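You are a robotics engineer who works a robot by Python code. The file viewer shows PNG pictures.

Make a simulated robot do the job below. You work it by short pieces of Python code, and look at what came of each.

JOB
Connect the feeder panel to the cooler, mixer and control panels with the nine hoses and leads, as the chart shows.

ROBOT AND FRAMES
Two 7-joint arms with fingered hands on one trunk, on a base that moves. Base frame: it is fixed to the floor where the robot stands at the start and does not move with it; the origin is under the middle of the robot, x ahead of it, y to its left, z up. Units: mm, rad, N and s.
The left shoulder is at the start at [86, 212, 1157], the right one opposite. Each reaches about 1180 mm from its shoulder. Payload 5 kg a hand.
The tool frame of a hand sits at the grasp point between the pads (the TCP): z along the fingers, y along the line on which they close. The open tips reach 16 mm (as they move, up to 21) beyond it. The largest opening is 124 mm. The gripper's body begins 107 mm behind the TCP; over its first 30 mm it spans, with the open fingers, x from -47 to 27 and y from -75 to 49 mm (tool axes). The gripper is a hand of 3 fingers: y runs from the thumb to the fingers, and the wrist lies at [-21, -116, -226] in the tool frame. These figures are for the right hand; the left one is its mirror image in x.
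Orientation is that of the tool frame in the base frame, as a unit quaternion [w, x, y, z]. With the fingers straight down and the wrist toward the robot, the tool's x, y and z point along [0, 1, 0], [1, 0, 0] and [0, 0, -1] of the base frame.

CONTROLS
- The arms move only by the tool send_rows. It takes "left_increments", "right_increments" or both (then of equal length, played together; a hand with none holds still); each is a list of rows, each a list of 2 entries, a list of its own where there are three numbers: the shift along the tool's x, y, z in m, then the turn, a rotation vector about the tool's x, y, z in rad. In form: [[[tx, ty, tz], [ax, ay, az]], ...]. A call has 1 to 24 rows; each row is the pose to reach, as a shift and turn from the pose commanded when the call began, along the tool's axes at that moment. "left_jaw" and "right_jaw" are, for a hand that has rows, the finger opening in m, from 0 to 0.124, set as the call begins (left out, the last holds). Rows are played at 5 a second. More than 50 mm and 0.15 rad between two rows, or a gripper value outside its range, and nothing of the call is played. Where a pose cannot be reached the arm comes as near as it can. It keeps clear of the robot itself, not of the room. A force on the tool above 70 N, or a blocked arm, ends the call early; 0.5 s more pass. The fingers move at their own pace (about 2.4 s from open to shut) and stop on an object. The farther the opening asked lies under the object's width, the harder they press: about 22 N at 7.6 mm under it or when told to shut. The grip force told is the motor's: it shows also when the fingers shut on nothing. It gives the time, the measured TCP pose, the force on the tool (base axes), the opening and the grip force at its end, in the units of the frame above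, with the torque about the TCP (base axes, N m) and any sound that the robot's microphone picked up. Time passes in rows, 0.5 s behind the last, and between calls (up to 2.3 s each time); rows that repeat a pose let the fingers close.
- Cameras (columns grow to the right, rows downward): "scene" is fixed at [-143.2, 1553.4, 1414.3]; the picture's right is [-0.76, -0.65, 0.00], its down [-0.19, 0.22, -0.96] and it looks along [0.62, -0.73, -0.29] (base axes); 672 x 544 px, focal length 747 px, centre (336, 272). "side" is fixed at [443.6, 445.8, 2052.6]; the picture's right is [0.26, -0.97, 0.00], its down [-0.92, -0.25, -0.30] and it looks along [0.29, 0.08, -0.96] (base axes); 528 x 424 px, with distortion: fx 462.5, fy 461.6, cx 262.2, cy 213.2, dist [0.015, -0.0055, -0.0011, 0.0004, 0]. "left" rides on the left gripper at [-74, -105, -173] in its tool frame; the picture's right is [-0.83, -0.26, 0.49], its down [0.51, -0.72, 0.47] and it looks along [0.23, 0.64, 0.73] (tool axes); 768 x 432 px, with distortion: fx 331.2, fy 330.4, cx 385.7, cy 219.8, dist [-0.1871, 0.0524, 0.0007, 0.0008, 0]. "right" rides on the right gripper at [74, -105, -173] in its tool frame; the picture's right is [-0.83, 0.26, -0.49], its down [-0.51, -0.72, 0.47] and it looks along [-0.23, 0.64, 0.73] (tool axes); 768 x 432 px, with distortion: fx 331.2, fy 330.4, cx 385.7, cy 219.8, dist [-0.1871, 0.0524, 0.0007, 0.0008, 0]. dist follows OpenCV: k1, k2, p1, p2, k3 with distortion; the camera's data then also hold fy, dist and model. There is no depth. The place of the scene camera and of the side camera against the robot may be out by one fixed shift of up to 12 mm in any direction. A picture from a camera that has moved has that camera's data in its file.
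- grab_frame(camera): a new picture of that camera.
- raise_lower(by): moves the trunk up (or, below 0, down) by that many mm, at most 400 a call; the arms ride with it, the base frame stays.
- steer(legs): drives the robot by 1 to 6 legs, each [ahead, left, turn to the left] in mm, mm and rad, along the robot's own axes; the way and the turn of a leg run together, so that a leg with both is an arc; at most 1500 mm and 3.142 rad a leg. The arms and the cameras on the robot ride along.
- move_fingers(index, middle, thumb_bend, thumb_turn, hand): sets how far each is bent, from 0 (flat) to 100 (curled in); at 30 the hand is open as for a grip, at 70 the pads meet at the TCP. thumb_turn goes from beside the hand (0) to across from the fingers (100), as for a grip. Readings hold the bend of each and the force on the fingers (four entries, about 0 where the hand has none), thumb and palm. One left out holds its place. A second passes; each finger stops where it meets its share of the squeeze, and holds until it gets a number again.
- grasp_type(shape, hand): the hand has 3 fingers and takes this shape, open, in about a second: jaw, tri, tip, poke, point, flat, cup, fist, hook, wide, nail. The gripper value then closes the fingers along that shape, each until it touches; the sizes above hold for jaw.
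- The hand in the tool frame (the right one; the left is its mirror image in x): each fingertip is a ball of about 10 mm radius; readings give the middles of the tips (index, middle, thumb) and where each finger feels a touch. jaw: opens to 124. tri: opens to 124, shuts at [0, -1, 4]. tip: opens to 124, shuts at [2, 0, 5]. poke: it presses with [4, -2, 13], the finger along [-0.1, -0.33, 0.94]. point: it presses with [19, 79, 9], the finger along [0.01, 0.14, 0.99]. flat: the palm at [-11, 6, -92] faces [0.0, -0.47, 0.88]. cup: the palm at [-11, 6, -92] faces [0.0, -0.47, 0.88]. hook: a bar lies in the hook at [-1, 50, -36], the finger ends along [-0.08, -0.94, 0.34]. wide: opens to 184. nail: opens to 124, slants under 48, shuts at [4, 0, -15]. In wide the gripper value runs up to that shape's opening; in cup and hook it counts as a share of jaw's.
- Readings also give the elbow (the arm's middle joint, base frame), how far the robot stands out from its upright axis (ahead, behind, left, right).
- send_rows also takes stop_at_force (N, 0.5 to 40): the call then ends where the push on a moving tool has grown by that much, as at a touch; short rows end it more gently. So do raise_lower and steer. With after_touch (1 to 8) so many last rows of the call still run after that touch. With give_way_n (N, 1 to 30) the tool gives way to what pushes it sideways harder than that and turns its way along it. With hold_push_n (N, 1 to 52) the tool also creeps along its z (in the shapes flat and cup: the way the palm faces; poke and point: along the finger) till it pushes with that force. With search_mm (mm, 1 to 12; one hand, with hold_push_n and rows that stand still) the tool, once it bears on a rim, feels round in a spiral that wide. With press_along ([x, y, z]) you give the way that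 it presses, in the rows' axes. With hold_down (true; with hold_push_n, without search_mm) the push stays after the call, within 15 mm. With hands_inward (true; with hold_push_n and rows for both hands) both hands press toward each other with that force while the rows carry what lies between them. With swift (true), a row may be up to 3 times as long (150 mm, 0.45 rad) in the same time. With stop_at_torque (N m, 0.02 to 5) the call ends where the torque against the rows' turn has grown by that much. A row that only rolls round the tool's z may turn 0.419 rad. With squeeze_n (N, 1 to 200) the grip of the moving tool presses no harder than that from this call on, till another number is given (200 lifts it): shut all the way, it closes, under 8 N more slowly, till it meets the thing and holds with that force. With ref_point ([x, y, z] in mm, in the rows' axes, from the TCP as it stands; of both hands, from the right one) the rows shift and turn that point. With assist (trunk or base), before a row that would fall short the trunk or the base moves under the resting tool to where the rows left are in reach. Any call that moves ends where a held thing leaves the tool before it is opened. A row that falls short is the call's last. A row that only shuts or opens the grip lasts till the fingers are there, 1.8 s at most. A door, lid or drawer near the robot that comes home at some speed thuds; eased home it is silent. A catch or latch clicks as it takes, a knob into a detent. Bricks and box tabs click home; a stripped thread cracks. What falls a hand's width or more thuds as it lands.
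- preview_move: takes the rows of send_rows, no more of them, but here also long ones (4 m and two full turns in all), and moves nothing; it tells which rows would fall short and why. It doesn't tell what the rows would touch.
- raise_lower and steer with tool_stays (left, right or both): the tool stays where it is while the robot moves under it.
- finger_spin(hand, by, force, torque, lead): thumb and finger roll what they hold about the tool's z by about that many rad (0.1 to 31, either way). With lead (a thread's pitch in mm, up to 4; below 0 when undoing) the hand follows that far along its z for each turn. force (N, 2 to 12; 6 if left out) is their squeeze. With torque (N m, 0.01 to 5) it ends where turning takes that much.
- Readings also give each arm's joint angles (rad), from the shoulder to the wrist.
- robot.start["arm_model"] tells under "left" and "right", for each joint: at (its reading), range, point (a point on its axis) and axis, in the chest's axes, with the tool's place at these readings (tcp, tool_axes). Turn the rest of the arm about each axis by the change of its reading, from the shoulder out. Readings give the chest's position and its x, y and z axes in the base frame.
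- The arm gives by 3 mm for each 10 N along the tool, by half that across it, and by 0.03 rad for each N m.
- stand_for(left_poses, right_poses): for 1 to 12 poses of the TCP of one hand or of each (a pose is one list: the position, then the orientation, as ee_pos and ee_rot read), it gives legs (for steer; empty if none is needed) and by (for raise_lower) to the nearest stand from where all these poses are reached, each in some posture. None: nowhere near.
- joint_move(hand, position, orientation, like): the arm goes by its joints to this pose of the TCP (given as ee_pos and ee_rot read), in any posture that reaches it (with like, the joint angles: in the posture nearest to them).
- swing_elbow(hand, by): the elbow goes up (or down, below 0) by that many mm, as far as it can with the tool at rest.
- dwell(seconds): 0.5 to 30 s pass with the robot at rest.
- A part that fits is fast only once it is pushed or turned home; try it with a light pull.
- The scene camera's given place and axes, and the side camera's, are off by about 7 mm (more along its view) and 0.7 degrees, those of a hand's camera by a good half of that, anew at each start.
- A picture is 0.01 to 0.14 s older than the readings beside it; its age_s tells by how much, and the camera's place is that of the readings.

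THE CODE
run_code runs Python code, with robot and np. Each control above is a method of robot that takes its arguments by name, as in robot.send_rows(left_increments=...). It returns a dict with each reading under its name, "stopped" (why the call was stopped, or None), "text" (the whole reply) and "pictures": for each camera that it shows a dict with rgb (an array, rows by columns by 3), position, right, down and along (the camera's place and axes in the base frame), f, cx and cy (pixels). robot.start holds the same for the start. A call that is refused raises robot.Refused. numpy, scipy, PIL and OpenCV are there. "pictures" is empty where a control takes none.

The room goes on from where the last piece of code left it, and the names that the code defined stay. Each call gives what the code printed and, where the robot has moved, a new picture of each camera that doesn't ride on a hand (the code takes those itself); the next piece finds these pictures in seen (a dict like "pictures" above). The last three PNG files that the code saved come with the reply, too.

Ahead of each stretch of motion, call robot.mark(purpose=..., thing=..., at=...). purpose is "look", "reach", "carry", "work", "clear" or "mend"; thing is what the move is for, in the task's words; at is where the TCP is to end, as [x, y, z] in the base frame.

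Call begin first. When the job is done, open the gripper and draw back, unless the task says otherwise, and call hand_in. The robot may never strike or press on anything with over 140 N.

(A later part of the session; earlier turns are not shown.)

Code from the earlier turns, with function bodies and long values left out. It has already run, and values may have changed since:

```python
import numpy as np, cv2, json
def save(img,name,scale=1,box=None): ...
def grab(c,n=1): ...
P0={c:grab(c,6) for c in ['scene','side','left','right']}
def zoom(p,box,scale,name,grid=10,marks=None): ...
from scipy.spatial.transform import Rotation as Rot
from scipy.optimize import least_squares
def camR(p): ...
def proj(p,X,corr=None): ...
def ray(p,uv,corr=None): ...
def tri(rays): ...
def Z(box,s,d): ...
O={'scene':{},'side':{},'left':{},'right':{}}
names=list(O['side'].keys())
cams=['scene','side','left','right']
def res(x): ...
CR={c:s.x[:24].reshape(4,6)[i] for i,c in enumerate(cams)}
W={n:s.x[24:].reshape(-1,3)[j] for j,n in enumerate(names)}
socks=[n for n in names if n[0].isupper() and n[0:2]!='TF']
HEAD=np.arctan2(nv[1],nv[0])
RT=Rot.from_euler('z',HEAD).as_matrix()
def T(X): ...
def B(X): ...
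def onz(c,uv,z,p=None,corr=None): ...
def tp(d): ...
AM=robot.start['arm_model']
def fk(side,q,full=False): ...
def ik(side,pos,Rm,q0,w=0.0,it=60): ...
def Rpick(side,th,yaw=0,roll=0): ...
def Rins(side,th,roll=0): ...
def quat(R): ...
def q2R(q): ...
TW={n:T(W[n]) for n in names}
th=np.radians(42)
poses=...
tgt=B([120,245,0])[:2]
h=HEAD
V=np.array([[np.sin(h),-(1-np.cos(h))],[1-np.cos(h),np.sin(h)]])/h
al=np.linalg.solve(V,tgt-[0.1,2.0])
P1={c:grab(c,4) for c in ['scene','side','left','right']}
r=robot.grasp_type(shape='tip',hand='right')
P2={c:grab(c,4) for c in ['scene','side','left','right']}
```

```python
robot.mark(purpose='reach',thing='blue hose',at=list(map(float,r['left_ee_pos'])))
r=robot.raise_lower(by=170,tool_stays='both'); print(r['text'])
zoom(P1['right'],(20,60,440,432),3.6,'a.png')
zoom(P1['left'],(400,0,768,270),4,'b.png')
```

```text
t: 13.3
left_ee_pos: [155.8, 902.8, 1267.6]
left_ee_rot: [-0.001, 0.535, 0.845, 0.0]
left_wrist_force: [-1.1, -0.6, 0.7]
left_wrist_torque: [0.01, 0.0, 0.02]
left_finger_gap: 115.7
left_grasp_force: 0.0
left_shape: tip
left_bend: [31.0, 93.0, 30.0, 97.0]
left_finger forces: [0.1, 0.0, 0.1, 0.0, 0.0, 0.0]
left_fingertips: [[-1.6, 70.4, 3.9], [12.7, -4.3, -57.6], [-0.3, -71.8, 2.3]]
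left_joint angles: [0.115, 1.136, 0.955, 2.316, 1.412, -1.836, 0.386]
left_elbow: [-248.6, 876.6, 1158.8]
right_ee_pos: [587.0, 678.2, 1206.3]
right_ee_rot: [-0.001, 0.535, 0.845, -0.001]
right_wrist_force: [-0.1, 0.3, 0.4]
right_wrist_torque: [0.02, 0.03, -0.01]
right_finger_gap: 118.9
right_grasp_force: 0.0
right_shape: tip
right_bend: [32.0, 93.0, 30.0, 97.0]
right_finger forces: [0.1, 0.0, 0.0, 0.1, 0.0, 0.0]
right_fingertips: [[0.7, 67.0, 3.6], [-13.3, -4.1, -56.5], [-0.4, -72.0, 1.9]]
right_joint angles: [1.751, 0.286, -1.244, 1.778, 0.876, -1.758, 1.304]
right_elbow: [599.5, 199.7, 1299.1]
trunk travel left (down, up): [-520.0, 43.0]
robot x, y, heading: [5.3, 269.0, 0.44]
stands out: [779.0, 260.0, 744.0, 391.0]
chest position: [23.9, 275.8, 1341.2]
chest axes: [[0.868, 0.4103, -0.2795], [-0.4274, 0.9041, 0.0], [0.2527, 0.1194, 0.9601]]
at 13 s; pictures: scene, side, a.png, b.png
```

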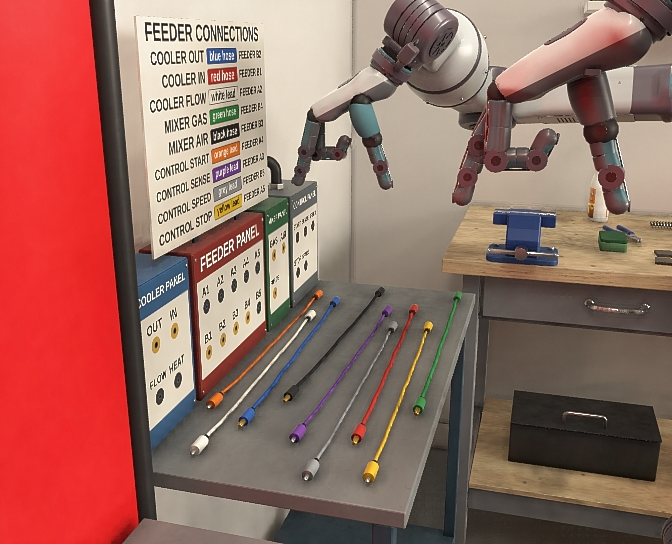

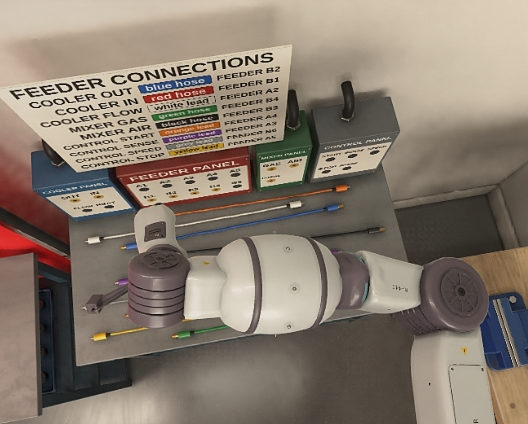

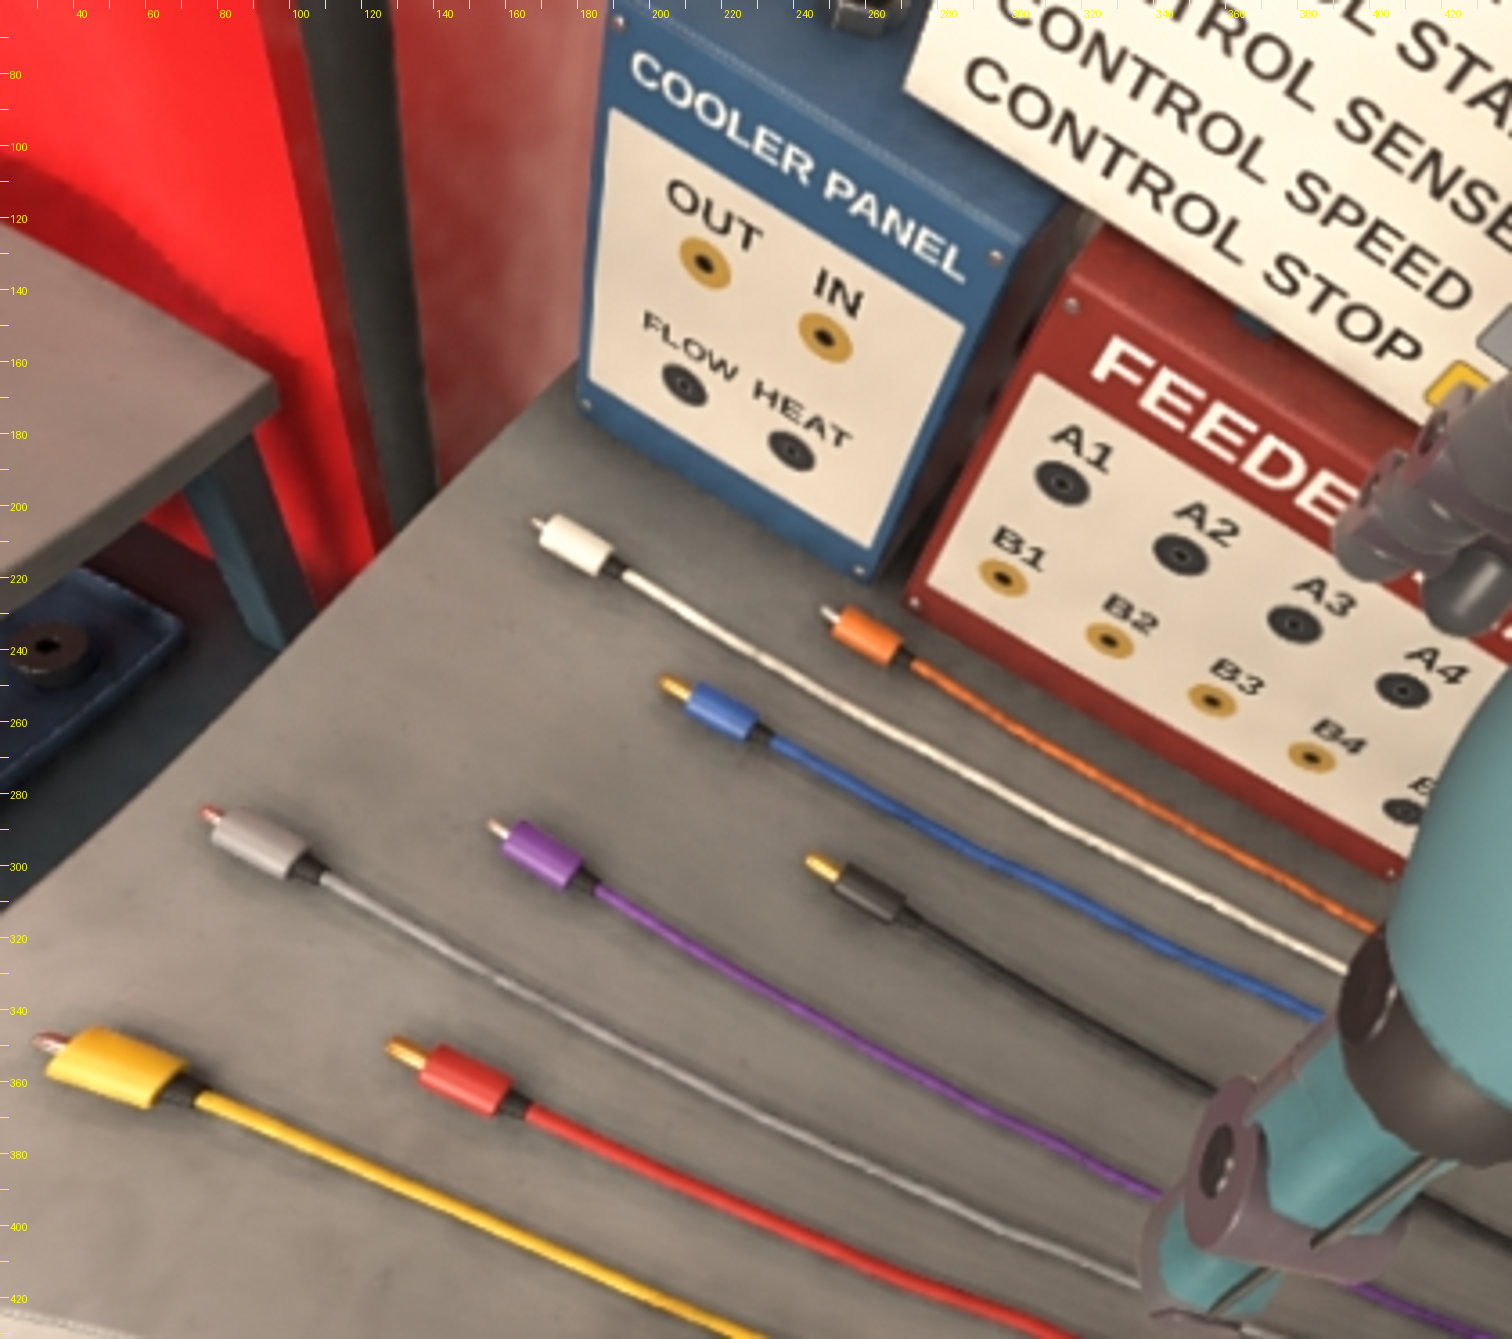

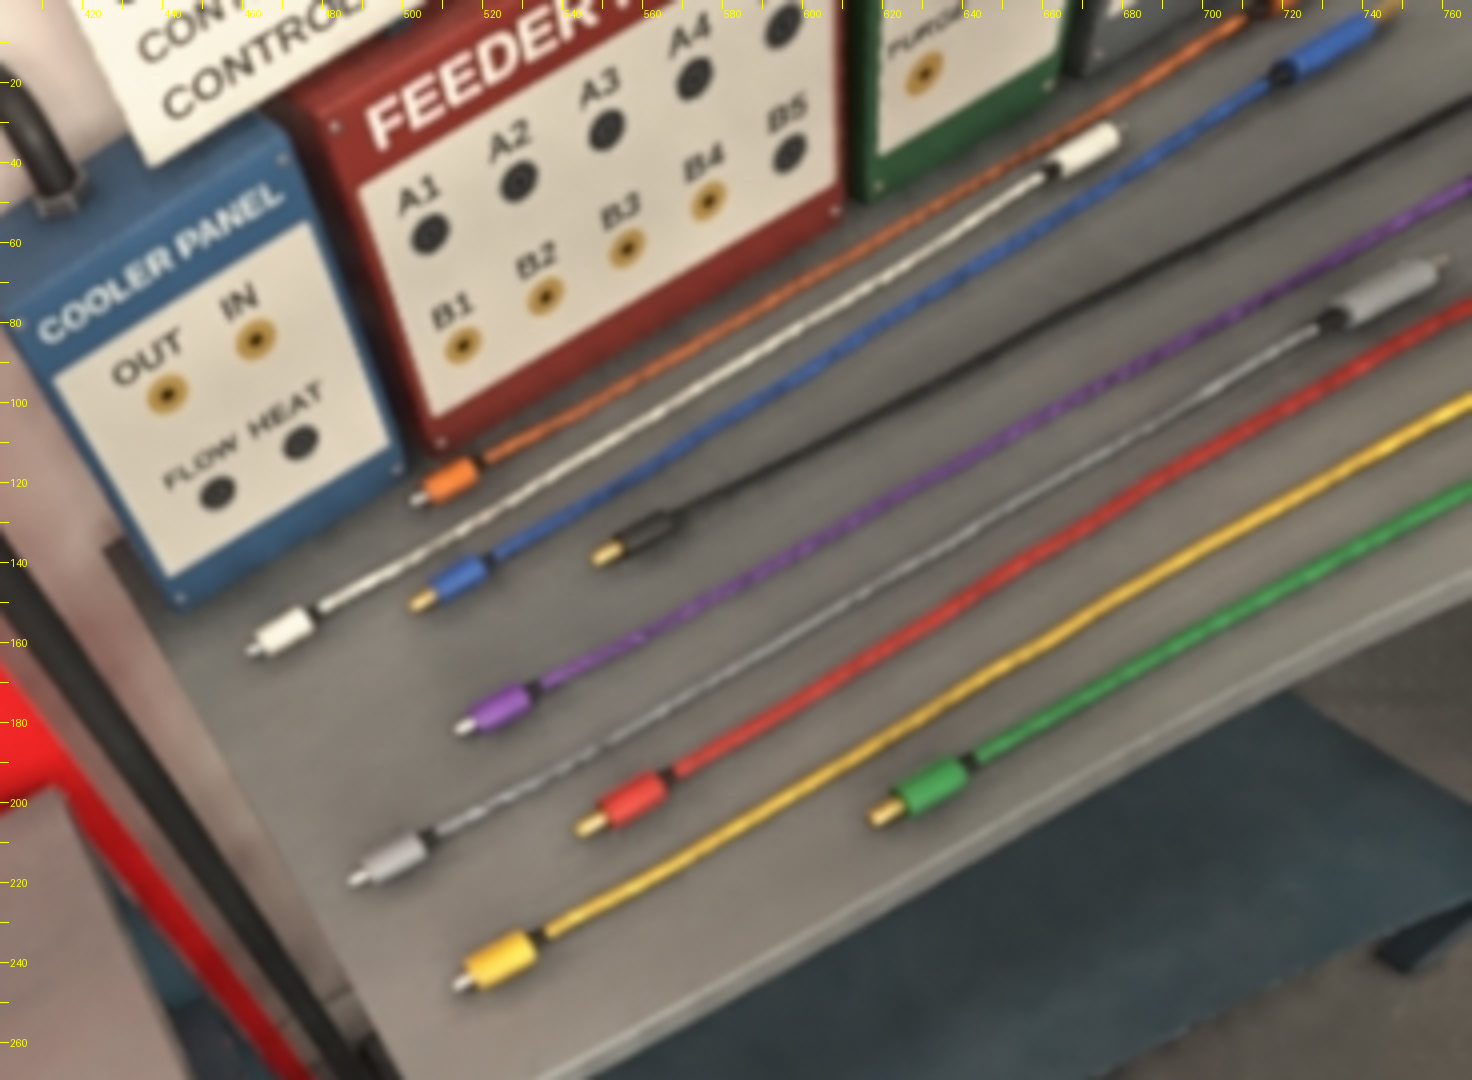

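```python
VIEWS=[(P0[c],O[c]) for c in cams]
VIEWS.append((P1['right'],Z((20,60),3.6,dict(OUT=(705,263),IN=(825,337),FLOW=(684,385),HEAT=(791,451),A1=(1062,483),A2=(1180,554),A3=(1294,624),A4=(1403,690),B1=(1003,579),B2=(1109,641),B3=(1212,701),B4=(1312,758),whiteL=(575,545),orangeL=(867,637),blueL=(721,711),blackL=(871,893),purpleL=(542,855),greyL=(259,843),redL=(465,1080),yellowL=(117,1067)))))
VIEWS.append((P1['left'],Z((400,0),4,dict(OUT=(167,394),IN=(256,340),FLOW=(217,493),HEAT=(300,442),A1=(430,234),A2=(518,182),A3=(606,130),A4=(694,78),A5=(782,26),B1=(463,345),B2=(545,297),B3=(627,248),B4=(708,201),B5=(789,153),PURGE=(925,74),whiteL=(285,631),orangeL=(450,481),blueL=(459,578),purpleL=(499,708),greyL=(395,858),redL=(634,800),yellowL=(500,959),greenL=(931,787),whiteR=(1087,149),greyR=(1387,291)))))
SOCK=socks
def BA(views,verbose=True):
    global CR,W,TW
    nv=len(views)
    def res(x):
        cr=x[:24].reshape(4,6); vv=x[24:24+6*nv].reshape(nv,6); X=x[24+6*nv:-1].reshape(-1,3); hd=x[-1]; r=[]
        for k,(p,ob) in enumerate(views):
            i=cams.index(p['name']); idx=[j for j,n in enumerate(names) if n in ob]
            sg=np.array([0.25 if names[j] in SOCK else 0.5 for j in idx])[:,None]
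            r+=list(((proj(p,X[idx],cr[i]+vv[k])-np.array([ob[names[j]] for j in idx]))/sg).ravel())
            r+=list(vv[k,:3]/0.6)+list(vv[k,3:]/0.0015)
        for i in range(4):
            s=(8,0.008) if i<2 else (2.5,0.005)
            r+=list(cr[i,:3]/s[0])+list(cr[i,3:]/s[1])
        pz=X[[j for j,n in enumerate(names) if n[0].islower()],2]; r+=list((pz-pz.mean())/0.5)
        Xs=X[[names.index(n) for n in SOCK]]; nn=Xs[:,0]*np.cos(hd)+Xs[:,1]*np.sin(hd); r+=list((nn-nn.mean())/0.2)
        up=np.array([W[n][2]>960 for n in SOCK])
        for m in (up,~up): r+=list((Xs[m,2]-Xs[m,2].mean())/0.2)
        return np.array(r)
    s=least_squares(res,np.r_[np.concatenate([CR[c] for c in cams]),np.zeros(6*nv),np.array([W[n] for n in names]).ravel(),HEAD],x_scale='jac')
    CR={c:s.x[:24].reshape(4,6)[i] for i,c in enumerate(cams)}
    W={n:s.x[24+6*nv:-1].reshape(-1,3)[j] for j,n in enumerate(names)}; TW={n:T(W[n]) for n in names}
    if verbose:
        print('rms',np.sqrt(np.mean(s.fun**2)),'head',s.x[-1]);print(CR); print(s.x[24:24+6*nv].reshape(nv,6))
        print({n:tuple(TW[n].round(1).tolist()) for n in names})
BA(VIEWS)
ST=r
def pose(side,s=None):
    s=s or ST; return T(s[side+'_ee_pos']),RT.T@q2R(s[side+'_ee_rot'])
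CMD={sd:pose(sd) for sd in ['left','right']}
def incr(cur,poses):
    p0,R0=cur
    return [[(R0.T@(p-p0)/1000).tolist(),Rot.from_matrix(R0.T@R).as_rotvec().tolist()] for p,R in poses]
def path(cur,wps,n=None,vmax=42,wmax=0.125,ease=True):
    """smooth path through waypoints (corner-cutting spline), returns list of poses"""
    from scipy.interpolate import PchipInterpolator
    ps=np.array([cur[0]]+[w[0] for w in wps],float); Rs=[cur[1]]+[w[1] for w in wps]
    rv=np.array([Rot.from_matrix(Rs[0].T@R).as_rotvec() for R in Rs])
    d=np.maximum(np.maximum(np.linalg.norm(np.diff(ps,axis=0),axis=1)/vmax,np.linalg.norm(np.diff(rv,axis=0),axis=1)/wmax),1e-3)
    s=np.r_[0,np.cumsum(d)]; L=s[-1]
    if n is None: return int(np.ceil(L*(1.25 if ease else 1.0)))+(1 if ease else 0)
    u=np.arange(1,n+1)/n
    if ease and n>2:
        v=np.ones(n); v[0]=0.55; v[-1]=0.35; v[-2]=min(v[-2],0.7) if n>3 else v[-2]; u=np.cumsum(v)/v.sum()
    f=PchipInterpolator(s,np.hstack([ps,rv]),axis=0)
    return [(x[:3],Rs[0]@Rot.from_rotvec(x[3:]).as_matrix()) for x in f(u*L)]
def plan(L=None,R=None,n=None,**k):
    d={sd:w for sd,w in (('left',L),('right',R)) if w is not None}
    if n is None: n=max(path(CMD[sd],w,None,**k) for sd,w in d.items())
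    return {sd:path(CMD[sd],w,n,**k) for sd,w in d.items()}
def preview(pl):
    return robot.preview_move(**{sd+'_increments':incr(CMD[sd],ps) for sd,ps in pl.items()})['text']
TH=np.radians(45)
hl=(TW['blueL']+[-40,-25,85],Rpick('left',TH)); hr=(TW['blueR']+[-40,25,85],Rpick('right',TH))
pl=plan([hl],[hr]); print(len(pl['left'])); print(preview(pl))
```

```text
rms 0.4456870814272686 head 0.42733362829769567
{'scene': array([ 1.12 ,  6.057, -4.38 , -0.004,  0.005, -0.001]), 'side': array([-8.038, -0.374, -0.818, -0.004,  0.002,  0.006]), 'left': array([-0.054, -0.125, -3.389,  0.003,  0.006, -0.002]), 'right': array([-1.203, -0.113,  2.272,  0.008,  0.005,  0.004])}
[[ 0.006  0.034 -0.025 -0.     0.    -0.   ]
 [-0.045 -0.002 -0.005 -0.     0.     0.   ]
 [-0.098  0.096 -0.324 -0.001  0.001 -0.   ]
 [ 0.085 -0.376  0.095  0.001  0.001  0.   ]
 [-0.154  0.369  0.036 -0.001 -0.     0.   ]
 [ 0.095 -0.103  0.129  0.001 -0.    -0.   ]]
{'OUT': (1016.4, 610.0, 1002.0), 'IN': (1016.2, 554.2, 1001.9), 'FLOW': (1016.4, 609.9, 922.4), 'HEAT': (1016.3, 554.0, 922.4), 'A1': (1016.1, 444.7, 1001.9), 'A2': (1015.9, 389.2, 1002.0), 'A3': (1015.8, 333.2, 1001.9), 'A4': (1015.7, 277.3, 1001.9), 'A5': (1015.6, 222.0, 1002.0), 'B1': (1016.0, 444.7, 922.3), 'B2': (1015.9, 389.1, 922.3), 'B3': (1015.8, 333.2, 922.3), 'B4': (1015.7, 277.2, 922.3), 'B5': (1015.6, 221.3, 922.3), 'GAS': (1015.3, 131.7, 1001.9), 'AIR': (1015.3, 75.7, 1001.9), 'PURGE': (1015.4, 131.6, 922.3), 'START': (1015.2, -15.0, 1001.9), 'SENSE': (1015.1, -70.9, 1001.9), 'SPEED': (1014.9, -126.6, 1001.9), 'STOP': (1015.2, -14.9, 922.4), 'SPARE': (1015.1, -70.6, 922.4), 'orangeL': (990.1, 485.7, 859.1), 'whiteL': (953.6, 618.8, 859.2), 'blueL': (920.8, 521.5, 859.0), 'blackL': (881.6, 425.8, 859.0), 'purpleL': (829.1, 549.0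, 859.1), 'greyL': (781.3, 637.4, 859.1), 'redL': (742.9, 525.1, 859.1), 'yellowL': (702.7, 620.8, 859.4), 'greenL': (671.4, 413.7, 859.1), 'orangeR': (983.1, -59.4, 859.4), 'whiteR': (958.4, 73.7, 859.6), 'blueR': (932.8, -23.7, 859.2), 'blackR': (851.7, -118.0, 859.0), 'purpleR': (809.4, 4.2, 859.1), 'greyR': (779.1, 92.6, 859.9), 'redR': (756.2, -19.6, 859.1), 'yellowR': (710.4, 76.4, 859.5), 'greenR': (675.8, -132.1, 859.3), 'TFR': (641.6, -188.1, 848.7), 'TFL': (644.1, 685.9, 849.8)}
18
left hand would fall short: row 17, 18 (row 17: joint 1, 2 at its end (1 is at the shoulder); short by 8.0 mm and 0.017 rad; another posture of the arm reaches the last pose; with assist the robot looks for a place from which the rows are in reach)
left fingertips at the last pose, as now bent (base frame): [[659.0, 848.0, 943.0], [604.0, 787.0, 995.0], [529.0, 789.0, 944.0]]
right fingertips at the last pose, as now bent (base frame): [[873.0, 399.0, 942.0], [794.0, 399.0, 994.0], [746.0, 342.0, 943.0]]
at 16 s; pictures: scene, side
```

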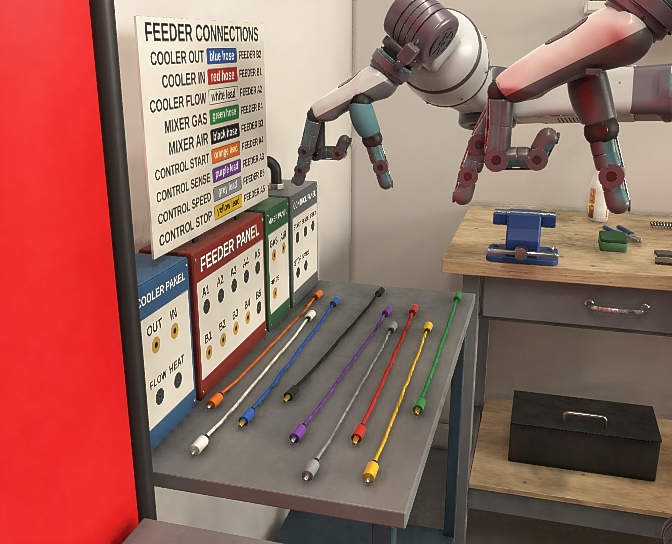

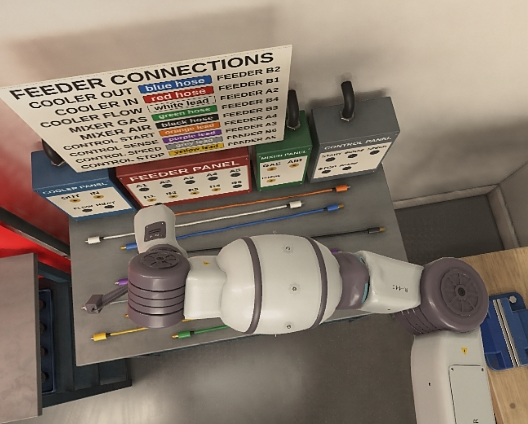

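```python
def chest(s=None):
    s=s or ST; Rc=RT.T@np.array(s['chest axes']).T; U,_,Vt=np.linalg.svd(Rc); return T(s['chest position']),U@Vt
def IK(side,P,q0,w=0.0,it=60):
    C,Rc=chest(); return ik(side,Rc.T@(P[0]-C),Rc.T@P[1],q0,w,it)
def elbow(side,q):
    C,Rc=chest(); return Rc@fk(side,q,True)[2][3]+C
def family(side,P,q0,steps=14,ds=0.12):
    rg=np.array(AM[side]['range']); out=[]
    qs,e=IK(side,P,q0,0.3)
    for sg in (1,-1):
        q=qs.copy(); prev=None; lst=[]
        for k in range(steps):
            p,R,pts,axs=fk(side,q,True); J=np.vstack([np.cross(axs,p-pts).T/300,axs.T]); nl=np.linalg.svd(J)[2][-1]
            if prev is None: nl=nl*sg*np.sign(nl[2])
            elif nl@prev<0: nl=-nl
            prev=nl; q2,e=IK(side,P,q+nl*ds*2,0,10)
            if e>0.003 or np.linalg.norm(q2-q)<0.03: break
            q=q2; lst.append(q)
        out=(lst[::-1]+[qs]) if sg==1 else out+lst
    return out
print('chest',chest()[0])
for sd,P in (('left',hl),('right',hr)):
    q=np.array(ST[sd+'_joint angles']); print(sd,'track')
    for i,Pp in enumerate(pl[sd]):
        q,e=IK(sd,Pp,q,0,15)
        if i%3==2: print(q.round(2),round(e,3),elbow(sd,q).round())
    print('family')
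    for q in family(sd,P,[0.8,0.6,-0.3,1.5,0,-1.5,0]): print(q.round(2),elbow(sd,q).round())
for sd,k in (('left','OUT'),('right','B2')):
    print(sd,k)
    for q in family(sd,(TW[k]-[20,0,0],Rins(sd,TH)),[1,0.8,-0.8,1.5,1.2,-1,-1]): print(q.round(2),elbow(sd,q).round())
```

```text
chest [ 136.515  240.833 1341.2  ]
left track
[ 0.07  1.25  0.72  2.37  1.22 -1.65  0.49] 0.0 [ 147.  914. 1205.]
[ 0.01  1.67  0.35  2.37  1.04 -1.3   0.83] 0.0 [ 196.  928. 1384.]
[-0.38  2.13  0.44  2.29  0.88 -1.13  1.24] 0.0 [ 339.  852. 1526.]
[-0.66  2.42  0.54  2.13  0.82 -1.19  1.4 ] 0.0 [ 467.  760. 1529.]
[-0.93  2.57  0.71  1.9   0.79 -1.33  1.35] 0.018 [ 547.  698. 1455.]
[-1.15  2.57  0.94  1.72  0.68 -1.48  1.19] 0.144 [ 566.  694. 1371.]
family
[ 0.69 -0.38  0.13  1.71 -0.93 -1.2  -0.52] [365. 284. 940.]
[ 0.68 -0.25  0.01  1.71 -0.85 -1.31 -0.43] [368. 337. 923.]
[ 0.69 -0.12 -0.11  1.71 -0.76 -1.41 -0.33] [374. 393. 914.]
[ 0.71  0.   -0.23  1.71 -0.66 -1.5  -0.22] [383. 448. 915.]
[ 0.75  0.12 -0.35  1.71 -0.56 -1.57 -0.12] [396. 501. 924.]
[ 0.79  0.23 -0.47  1.71 -0.46 -1.64 -0.  ] [410. 549. 942.]
[ 0.86  0.33 -0.6   1.71 -0.35 -1.69  0.11] [425. 592. 966.]
[ 0.93  0.42 -0.73  1.71 -0.24 -1.72  0.23] [441. 628. 995.]
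[ 1.01  0.49 -0.87  1.71 -0.13 -1.74  0.34] [ 458.  658. 1027.]
[ 1.11  0.55 -1.01  1.71 -0.02 -1.75  0.45] [ 474.  682. 1063.]
[ 1.21  0.6  -1.16  1.71  0.08 -1.75  0.56] [ 490.  699. 1099.]
[ 1.32  0.63 -1.31  1.71  0.18 -1.73  0.66] [ 506.  711. 1137.]
[ 1.44  0.65 -1.47  1.71  0.28 -1.71  0.76] [ 520.  717. 1176.]
[ 1.55  0.65 -1.63  1.71  0.37 -1.68  0.86] [ 534.  718. 1215.]
[ 1.67  0.64 -1.79  1.71  0.46 -1.64  0.95] [ 547.  713. 1254.]
[ 1.79  0.61 -1.94  1.71  0.54 -1.59  1.04] [ 560.  703. 1294.]
[ 1.89  0.56 -2.1   1.71  0.63 -1.53  1.13] [ 572.  687. 1334.]
[ 2.    0.5  -2.25  1.71  0.71 -1.45  1.22] [ 582.  664. 1374.]
[ 2.09  0.43 -2.4   1.71  0.8  -1.37  1.31] [ 591.  634. 1413.]
right track
[ 1.74  0.36 -1.31  1.8   0.84 -1.76  1.23] 0.0 [ 618. -101. 1291.]
[ 1.72  0.44 -1.39  1.82  0.79 -1.76  1.16] 0.0 [ 605. -137. 1282.]
[ 1.7   0.51 -1.49  1.81  0.71 -1.75  1.08] 0.0 [ 591. -168. 1273.]
[ 1.68  0.57 -1.58  1.79  0.62 -1.72  1.02] 0.0 [ 578. -192. 1264.]
[ 1.66  0.61 -1.68  1.74  0.52 -1.68  0.96] 0.0 [ 565. -211. 1253.]
[ 1.64  0.63 -1.74  1.69  0.45 -1.65  0.93] 0.0 [ 558. -219. 1244.]
family
[ 0.71 -0.38  0.14  1.69 -0.95 -1.21 -0.49] [374. 204. 944.]
[ 0.7  -0.25  0.02  1.69 -0.87 -1.31 -0.4 ] [378. 152. 927.]
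[ 0.71 -0.13 -0.1   1.69 -0.78 -1.41 -0.31] [385.  97. 918.]
[ 0.73 -0.01 -0.22  1.69 -0.68 -1.5  -0.21] [395.  43. 919.]
[ 0.76  0.11 -0.34  1.69 -0.58 -1.58 -0.1 ] [408.  -9. 928.]
[ 0.81  0.22 -0.47  1.69 -0.47 -1.64  0.01] [423. -56. 945.]
[ 0.87  0.32 -0.59  1.69 -0.36 -1.69  0.12] [439. -98. 968.]
[ 0.94  0.41 -0.72  1.69 -0.24 -1.73  0.24] [ 456. -134.  997.]
[ 1.02  0.48 -0.86  1.69 -0.13 -1.75  0.35] [ 473. -164. 1029.]
[ 1.12  0.54 -1.01  1.69 -0.02 -1.75  0.46] [ 489. -187. 1064.]
[ 1.22  0.59 -1.15  1.69  0.08 -1.75  0.57] [ 505. -204. 1100.]
[ 1.33  0.62 -1.31  1.69  0.19 -1.74  0.67] [ 520. -215. 1138.]
[ 1.44  0.64 -1.46  1.69  0.28 -1.71  0.77] [ 535. -221. 1176.]
[ 1.56  0.64 -1.62  1.69  0.38 -1.68  0.86] [ 549. -222. 1215.]
[ 1.67  0.63 -1.78  1.69  0.47 -1.64  0.95] [ 562. -217. 1254.]
[ 1.78  0.6  -1.94  1.69  0.56 -1.59  1.05] [ 574. -207. 1294.]
[ 1.89  0.55 -2.1   1.69  0.64 -1.53  1.13] [ 585. -191. 1334.]
[ 1.99  0.49 -2.25  1.69  0.73 -1.46  1.22] [ 594. -168. 1373.]
[ 2.08  0.42 -2.4   1.69  0.82 -1.37  1.31] [ 602. -137. 1411.]
left OUT
[ 1.56 -0.28  1.47  1.34 -0.36 -1.79 -2.81] [ 605.  359. 1205.]
[ 1.47 -0.27  1.32  1.34 -0.22 -1.82 -2.72] [ 594.  365. 1169.]
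[ 1.39 -0.24  1.18  1.34 -0.08 -1.84 -2.62] [ 582.  377. 1135.]
[ 1.31 -0.2   1.04  1.34  0.06 -1.84 -2.52] [ 569.  393. 1103.]
[ 1.23 -0.15  0.91  1.34  0.2  -1.82 -2.42] [ 554.  415. 1074.]
[ 1.16 -0.09  0.77  1.34  0.35 -1.8  -2.32] [ 538.  441. 1049.]
[ 1.1  -0.02  0.64  1.34  0.49 -1.76 -2.22] [ 521.  472. 1028.]
[ 1.04  0.07  0.51  1.34  0.63 -1.7  -2.13] [ 504.  507. 1013.]
[ 1.    0.16  0.38  1.34  0.76 -1.63 -2.05] [ 487.  545. 1003.]
[ 0.97  0.25  0.25  1.34  0.9  -1.55 -1.98] [ 470.  585. 1001.]
[ 0.95  0.36  0.12  1.34  1.03 -1.46 -1.91] [ 455.  627. 1006.]
[ 0.94  0.46 -0.02  1.34  1.15 -1.36 -1.86] [ 442.  667. 1019.]
[ 0.95  0.56 -0.16  1.34  1.27 -1.26 -1.82] [ 432.  705. 1038.]
[ 0.98  0.65 -0.31  1.34  1.39 -1.15 -1.79] [ 424.  739. 1062.]
[ 1.03  0.74 -0.47  1.34  1.5  -1.05 -1.78] [ 419.  767. 1090.]
[ 1.09  0.82 -0.63  1.34  1.61 -0.96 -1.78] [ 417.  790. 1120.]
[ 1.17  0.88 -0.8   1.34  1.72 -0.87 -1.79] [ 417.  807. 1149.]
[ 1.26  0.92 -0.97  1.34  1.83 -0.8  -1.81] [ 419.  820. 1178.]
[ 1.36  0.96 -1.13  1.34  1.94 -0.73 -1.84] [ 422.  828. 1205.]
[ 1.46  0.98 -1.3   1.34  2.05 -0.67 -1.88] [ 426.  833. 1231.]
[ 1.57  0.99 -1.47  1.34  2.17 -0.61 -1.94] [ 430.  836. 1256.]
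[ 1.67  0.99 -1.62  1.34  2.3  -0.57 -2.  ] [ 435.  836. 1279.]
[ 1.76  0.98 -1.77  1.34  2.43 -0.53 -2.08] [ 441.  835. 1301.]
[ 1.85  0.97 -1.92  1.34  2.57 -0.49 -2.17] [ 447.  832. 1321.]
[ 1.93  0.95 -2.05  1.34  2.73 -0.47 -2.27] [ 453.  827. 1341.]
[ 1.99  0.93 -2.15  1.34  2.86 -0.45 -2.37] [ 459.  822. 1357.]
right B2
[ 0.86 -0.35 -0.05  1.31  0.31 -1.14 -1.72] [431. 199. 979.]
[ 0.87 -0.24 -0.19  1.31  0.4  -1.1  -1.6 ] [443. 155. 971.]
[ 0.9  -0.14 -0.34  1.31  0.49 -1.05 -1.48] [459. 111. 971.]
[ 0.95 -0.04 -0.48  1.31  0.57 -0.99 -1.36] [477.  69. 979.]
[ 1.    0.05 -0.63  1.31  0.64 -0.92 -1.25] [496.  30. 995.]
[ 1.07  0.13 -0.78  1.31  0.71 -0.85 -1.13] [ 515.   -4. 1017.]
[ 1.15  0.2  -0.94  1.31  0.77 -0.77 -1.02] [ 535.  -32. 1045.]
[ 1.24  0.25 -1.1   1.31  0.82 -0.7  -0.9 ] [ 554.  -54. 1077.]
[ 1.33  0.29 -1.26  1.31  0.86 -0.62 -0.79] [ 571.  -70. 1113.]
[ 1.43  0.31 -1.42  1.31  0.88 -0.54 -0.67] [ 587.  -78. 1149.]
[ 1.53  0.32 -1.58  1.31  0.89 -0.46 -0.53] [ 601.  -81. 1186.]
[ 1.62  0.31 -1.73  1.31  0.87 -0.39 -0.39] [ 612.  -78. 1222.]
[ 1.7   0.29 -1.86  1.31  0.82 -0.33 -0.23] [ 620.  -71. 1254.]
[ 1.77  0.27 -1.97  1.31  0.75 -0.28 -0.06] [ 626.  -61. 1280.]
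[ 1.82  0.25 -2.06  1.31  0.64 -0.24  0.13] [ 630.  -51. 1302.]
[ 1.86  0.22 -2.13  1.31  0.52 -0.21  0.31] [ 632.  -42. 1318.]
[ 1.89  0.2  -2.19  1.31  0.39 -0.19  0.5 ] [ 634.  -33. 1332.]
[ 1.92  0.18 -2.24  1.31  0.25 -0.18  0.68] [ 635.  -24. 1344.]
[ 1.94  0.16 -2.29  1.31  0.11 -0.17  0.87] [ 636.  -16. 1354.]
[ 1.96  0.14 -2.33  1.31 -0.03 -0.17  1.05] [ 636.   -7. 1363.]
[ 1.99  0.12 -2.38  1.31 -0.18 -0.18  1.24] [ 636.    2. 1372.]
[ 2.01  0.1  -2.42  1.31 -0.32 -0.18  1.42] [ 636.   12. 1382.]
at 16 s; pictures: none, as the robot has not moved
```

```python
for via,tv in [((600,560,1130),10),((620,600,1080),0),((560,560,1050),0),((700,560,1100),15)]:
    pl=plan([(np.array(via,float),Rpick('left',np.radians(tv))),hl],[hr]); print(via,len(pl['left']),preview(pl).split('\n')[0])
    q=np.array(ST['left_joint angles'])
    for i,Pp in enumerate(pl['left']):
        q,e=IK('left',Pp,q,0,15)
        if i%5==4 or i==len(pl['left'])-1: print('   ',q.round(2),round(e,3),elbow('left',q).round())
```

```text
(600, 560, 1130) 19 left hand would fall short: row 4, 5, 6, 7, 8, 9 (row 4: joint 4 at its end (1 is at the shoulder); short by 7.0 mm and 0.0 rad; another posture of the arm reaches the last pose; with assist the robot looks for a place from which the rows are in reach)
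    [ 0.09  1.39  0.53  2.51  1.19 -1.54  0.81] 0.06 [ 164.  926. 1261.]
    [-0.38  2.16  0.46  2.47  0.88 -1.14  1.47] 0.0 [ 345.  845. 1535.]
    [-0.79  2.57  0.62  2.09  0.83 -1.25  1.53] 0.004 [ 527.  700. 1506.]
    [-1.15  2.57  0.94  1.72  0.68 -1.48  1.19] 0.144 [ 566.  694. 1371.]
(620, 600, 1080) 19 every row is in reach
    [ 0.05  1.14  0.6   2.46  1.16 -1.59  0.59] 0.0 [ 135.  895. 1152.]
    [ 0.55  1.22 -0.27  2.38  0.85 -1.41  0.83] 0.0 [ 227.  900. 1178.]
    [ 0.95  0.78 -0.78  2.08  0.31 -1.72  0.62] 0.0 [ 389.  775. 1070.]
    [ 1.13  0.56 -1.04  1.71  0.   -1.75  0.48] 0.0 [ 478.  686. 1070.]
(560, 560, 1050) 21 left hand would fall short: row 4, 5, 6, 7, 8, 9, 10, 11, 12, 13 (row 4: joint 4 at its end (1 is at the shoulder); short by 15.0 mm and 0.0 rad; another posture of the arm reaches the last pose; with assist the robot looks for a place from which the rows are in reach)
    [ 0.02  1.06  0.64  2.51  1.13 -1.65  0.61] 0.088 [ 119.  881. 1122.]
    [ 0.18  1.14  0.06  2.51  0.79 -1.49  0.84] 0.123 [ 163.  888. 1133.]
    [ 0.7   0.86 -0.57  2.33  0.38 -1.72  0.71] 0.0 [ 308.  804. 1049.]
    [ 1.06  0.56 -0.95  1.77 -0.02 -1.76  0.44] 0.0 [ 460.  687. 1051.]
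    [ 1.09  0.54 -0.98  1.71 -0.04 -1.75  0.43] 0.0 [ 471.  677. 1054.]
(700, 560, 1100) 18 left hand would fall short: row 17, 18 (row 17: joint 1, 2 at its end (1 is at the shoulder); short by 7.0 mm and 0.017 rad; another posture of the arm reaches the last pose; with assist the robot looks for a place from which the rows are in reach)
    [ 0.09  1.45  0.48  2.43  1.2  -1.44  0.76] 0.0 [ 171.  930. 1290.]
    [-0.42  2.22  0.48  2.3   0.93 -1.04  1.39] 0.0 [ 368.  828. 1544.]
    [-0.89  2.57  0.71  1.94  0.83 -1.28  1.4 ] 0.018 [ 543.  699. 1469.]
    [-1.15  2.57  0.94  1.72  0.68 -1.48  1.19] 0.144 [ 566.  694. 1371.]
at 19 s; pictures: scene, side
```

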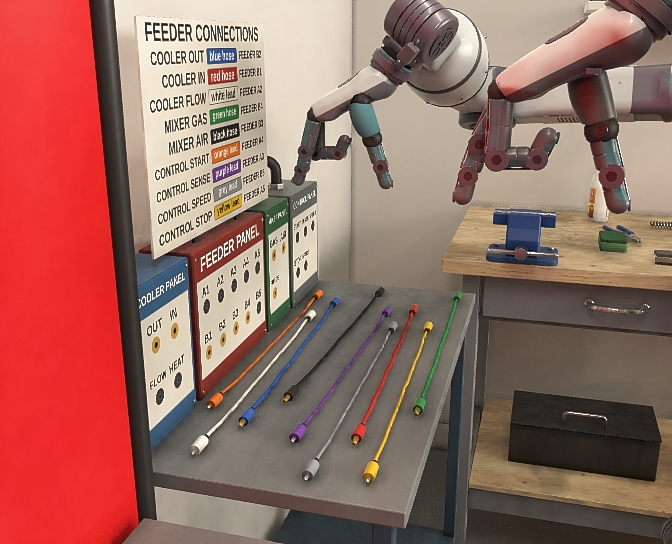

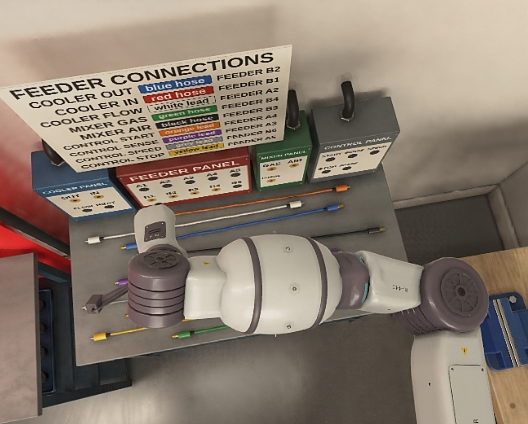

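```python
SIDES=['left','right']
def rep(s=None,sides=SIDES):
    s=s or ST
    print('t',s['t'],'stopped:',s['stopped'])
    known=('t:','left_','right_','trunk','robot x','stands out','chest')
    for ln in s['text'].split('\n'):
        if not ln.startswith(known): print('  >',ln)
    for sd in sides:
        p,R=pose(sd,s); e=Rot.from_matrix(R@CMD[sd][1].T).as_rotvec()
        print(sd,'p',p.round(1),'err',(p-CMD[sd][0]).round(1),e.round(3),'F',T(s[sd+'_wrist_force']).round(1),'M',T(s[sd+'_wrist_torque']).round(2),'gap',s[sd+'_finger_gap'],'grip',s[sd+'_grasp_force'])
        print('    tips',s[sd+'_fingertips'],'ff',s[sd+'_finger forces'],'elbow',T(s[sd+'_elbow']).round(),'q',np.round(s[sd+'_joint angles'],2))
def go(pl,jaw=None,quiet=False,resync=None,**kw):
    global ST
    a={sd+'_increments':incr(CMD[sd],ps) for sd,ps in pl.items()}
    if jaw is not None:
        for sd in pl:
            j=jaw.get(sd) if isinstance(jaw,dict) else jaw
            if j is not None: a[sd+'_jaw']=j/1000
    r=robot.send_rows(**a,**kw); ST=r
    for sd,ps in pl.items():
        CMD[sd]=ps[-1]
    if not quiet: rep(r,list(pl))
    if resync or (resync is None and (r['stopped'] or 'hold_push_n' in kw or 'give_way_n' in kw)):
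        for sd in pl: CMD[sd]=pose(sd)
    return r
def mark(purpose,thing,at): robot.mark(purpose=purpose,thing=thing,at=[float(v) for v in B(at)])
pl=plan([(np.array((620,600,1080.)),Rpick('left',0)),hl],[hr])
mark('reach','blue hose',hl[0])
go(pl,jaw=34)
P3={c:grab(c,4) for c in ['scene','side','left','right']}; S3=ST
save(P3['left']['rgb'],'a.png',2); save(P3['right']['rgb'],'b.png',2); zoom(P3['scene'],(150,150,500,450),4,'c.png')
```

```text
t 24.1 stopped: None
  > left joints allow a turn about the tool's z of: [3.491, -1.92]
  > right joints allow a turn about the tool's z of: [1.745, -3.316]
left p [882.3 496.3 945.9] err [ 1.5 -0.2  1.9] [-0.005 -0.003 -0.002] F [ 0.2 -0.3 -0.4] M [-0.   -0.01  0.02] gap 34.9 grip 0.1
    tips [[-2.5, 27.0, 4.9], [12.7, -4.3, -57.6], [-0.5, -28.2, 4.4]] ff [0.0, 0.0, 0.0, 0.0, 0.0, 0.0] elbow [ 474.  683. 1060.] q [ 1.11  0.55 -1.    1.72 -0.02 -1.75  0.45]
right p [892.2   3.1 944.5] err [-0.6  1.8  0.3] [-0.005 -0.001 -0.003] F [ 0.5 -0.  -0.2] M [0.01 0.   0.  ] gap 34.9 grip 0.1
    tips [[1.5, 26.1, 5.5], [-13.3, -4.1, -56.5], [0.7, -27.8, 3.5]] ff [0.1, 0.1, 0.1, 0.0, 0.0, 0.1] elbow [ 561. -219. 1242.] q [ 1.64  0.63 -1.74  1.69  0.44 -1.66  0.93]
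at 24 s; pictures: scene, side, a.png, b.png, c.png
```

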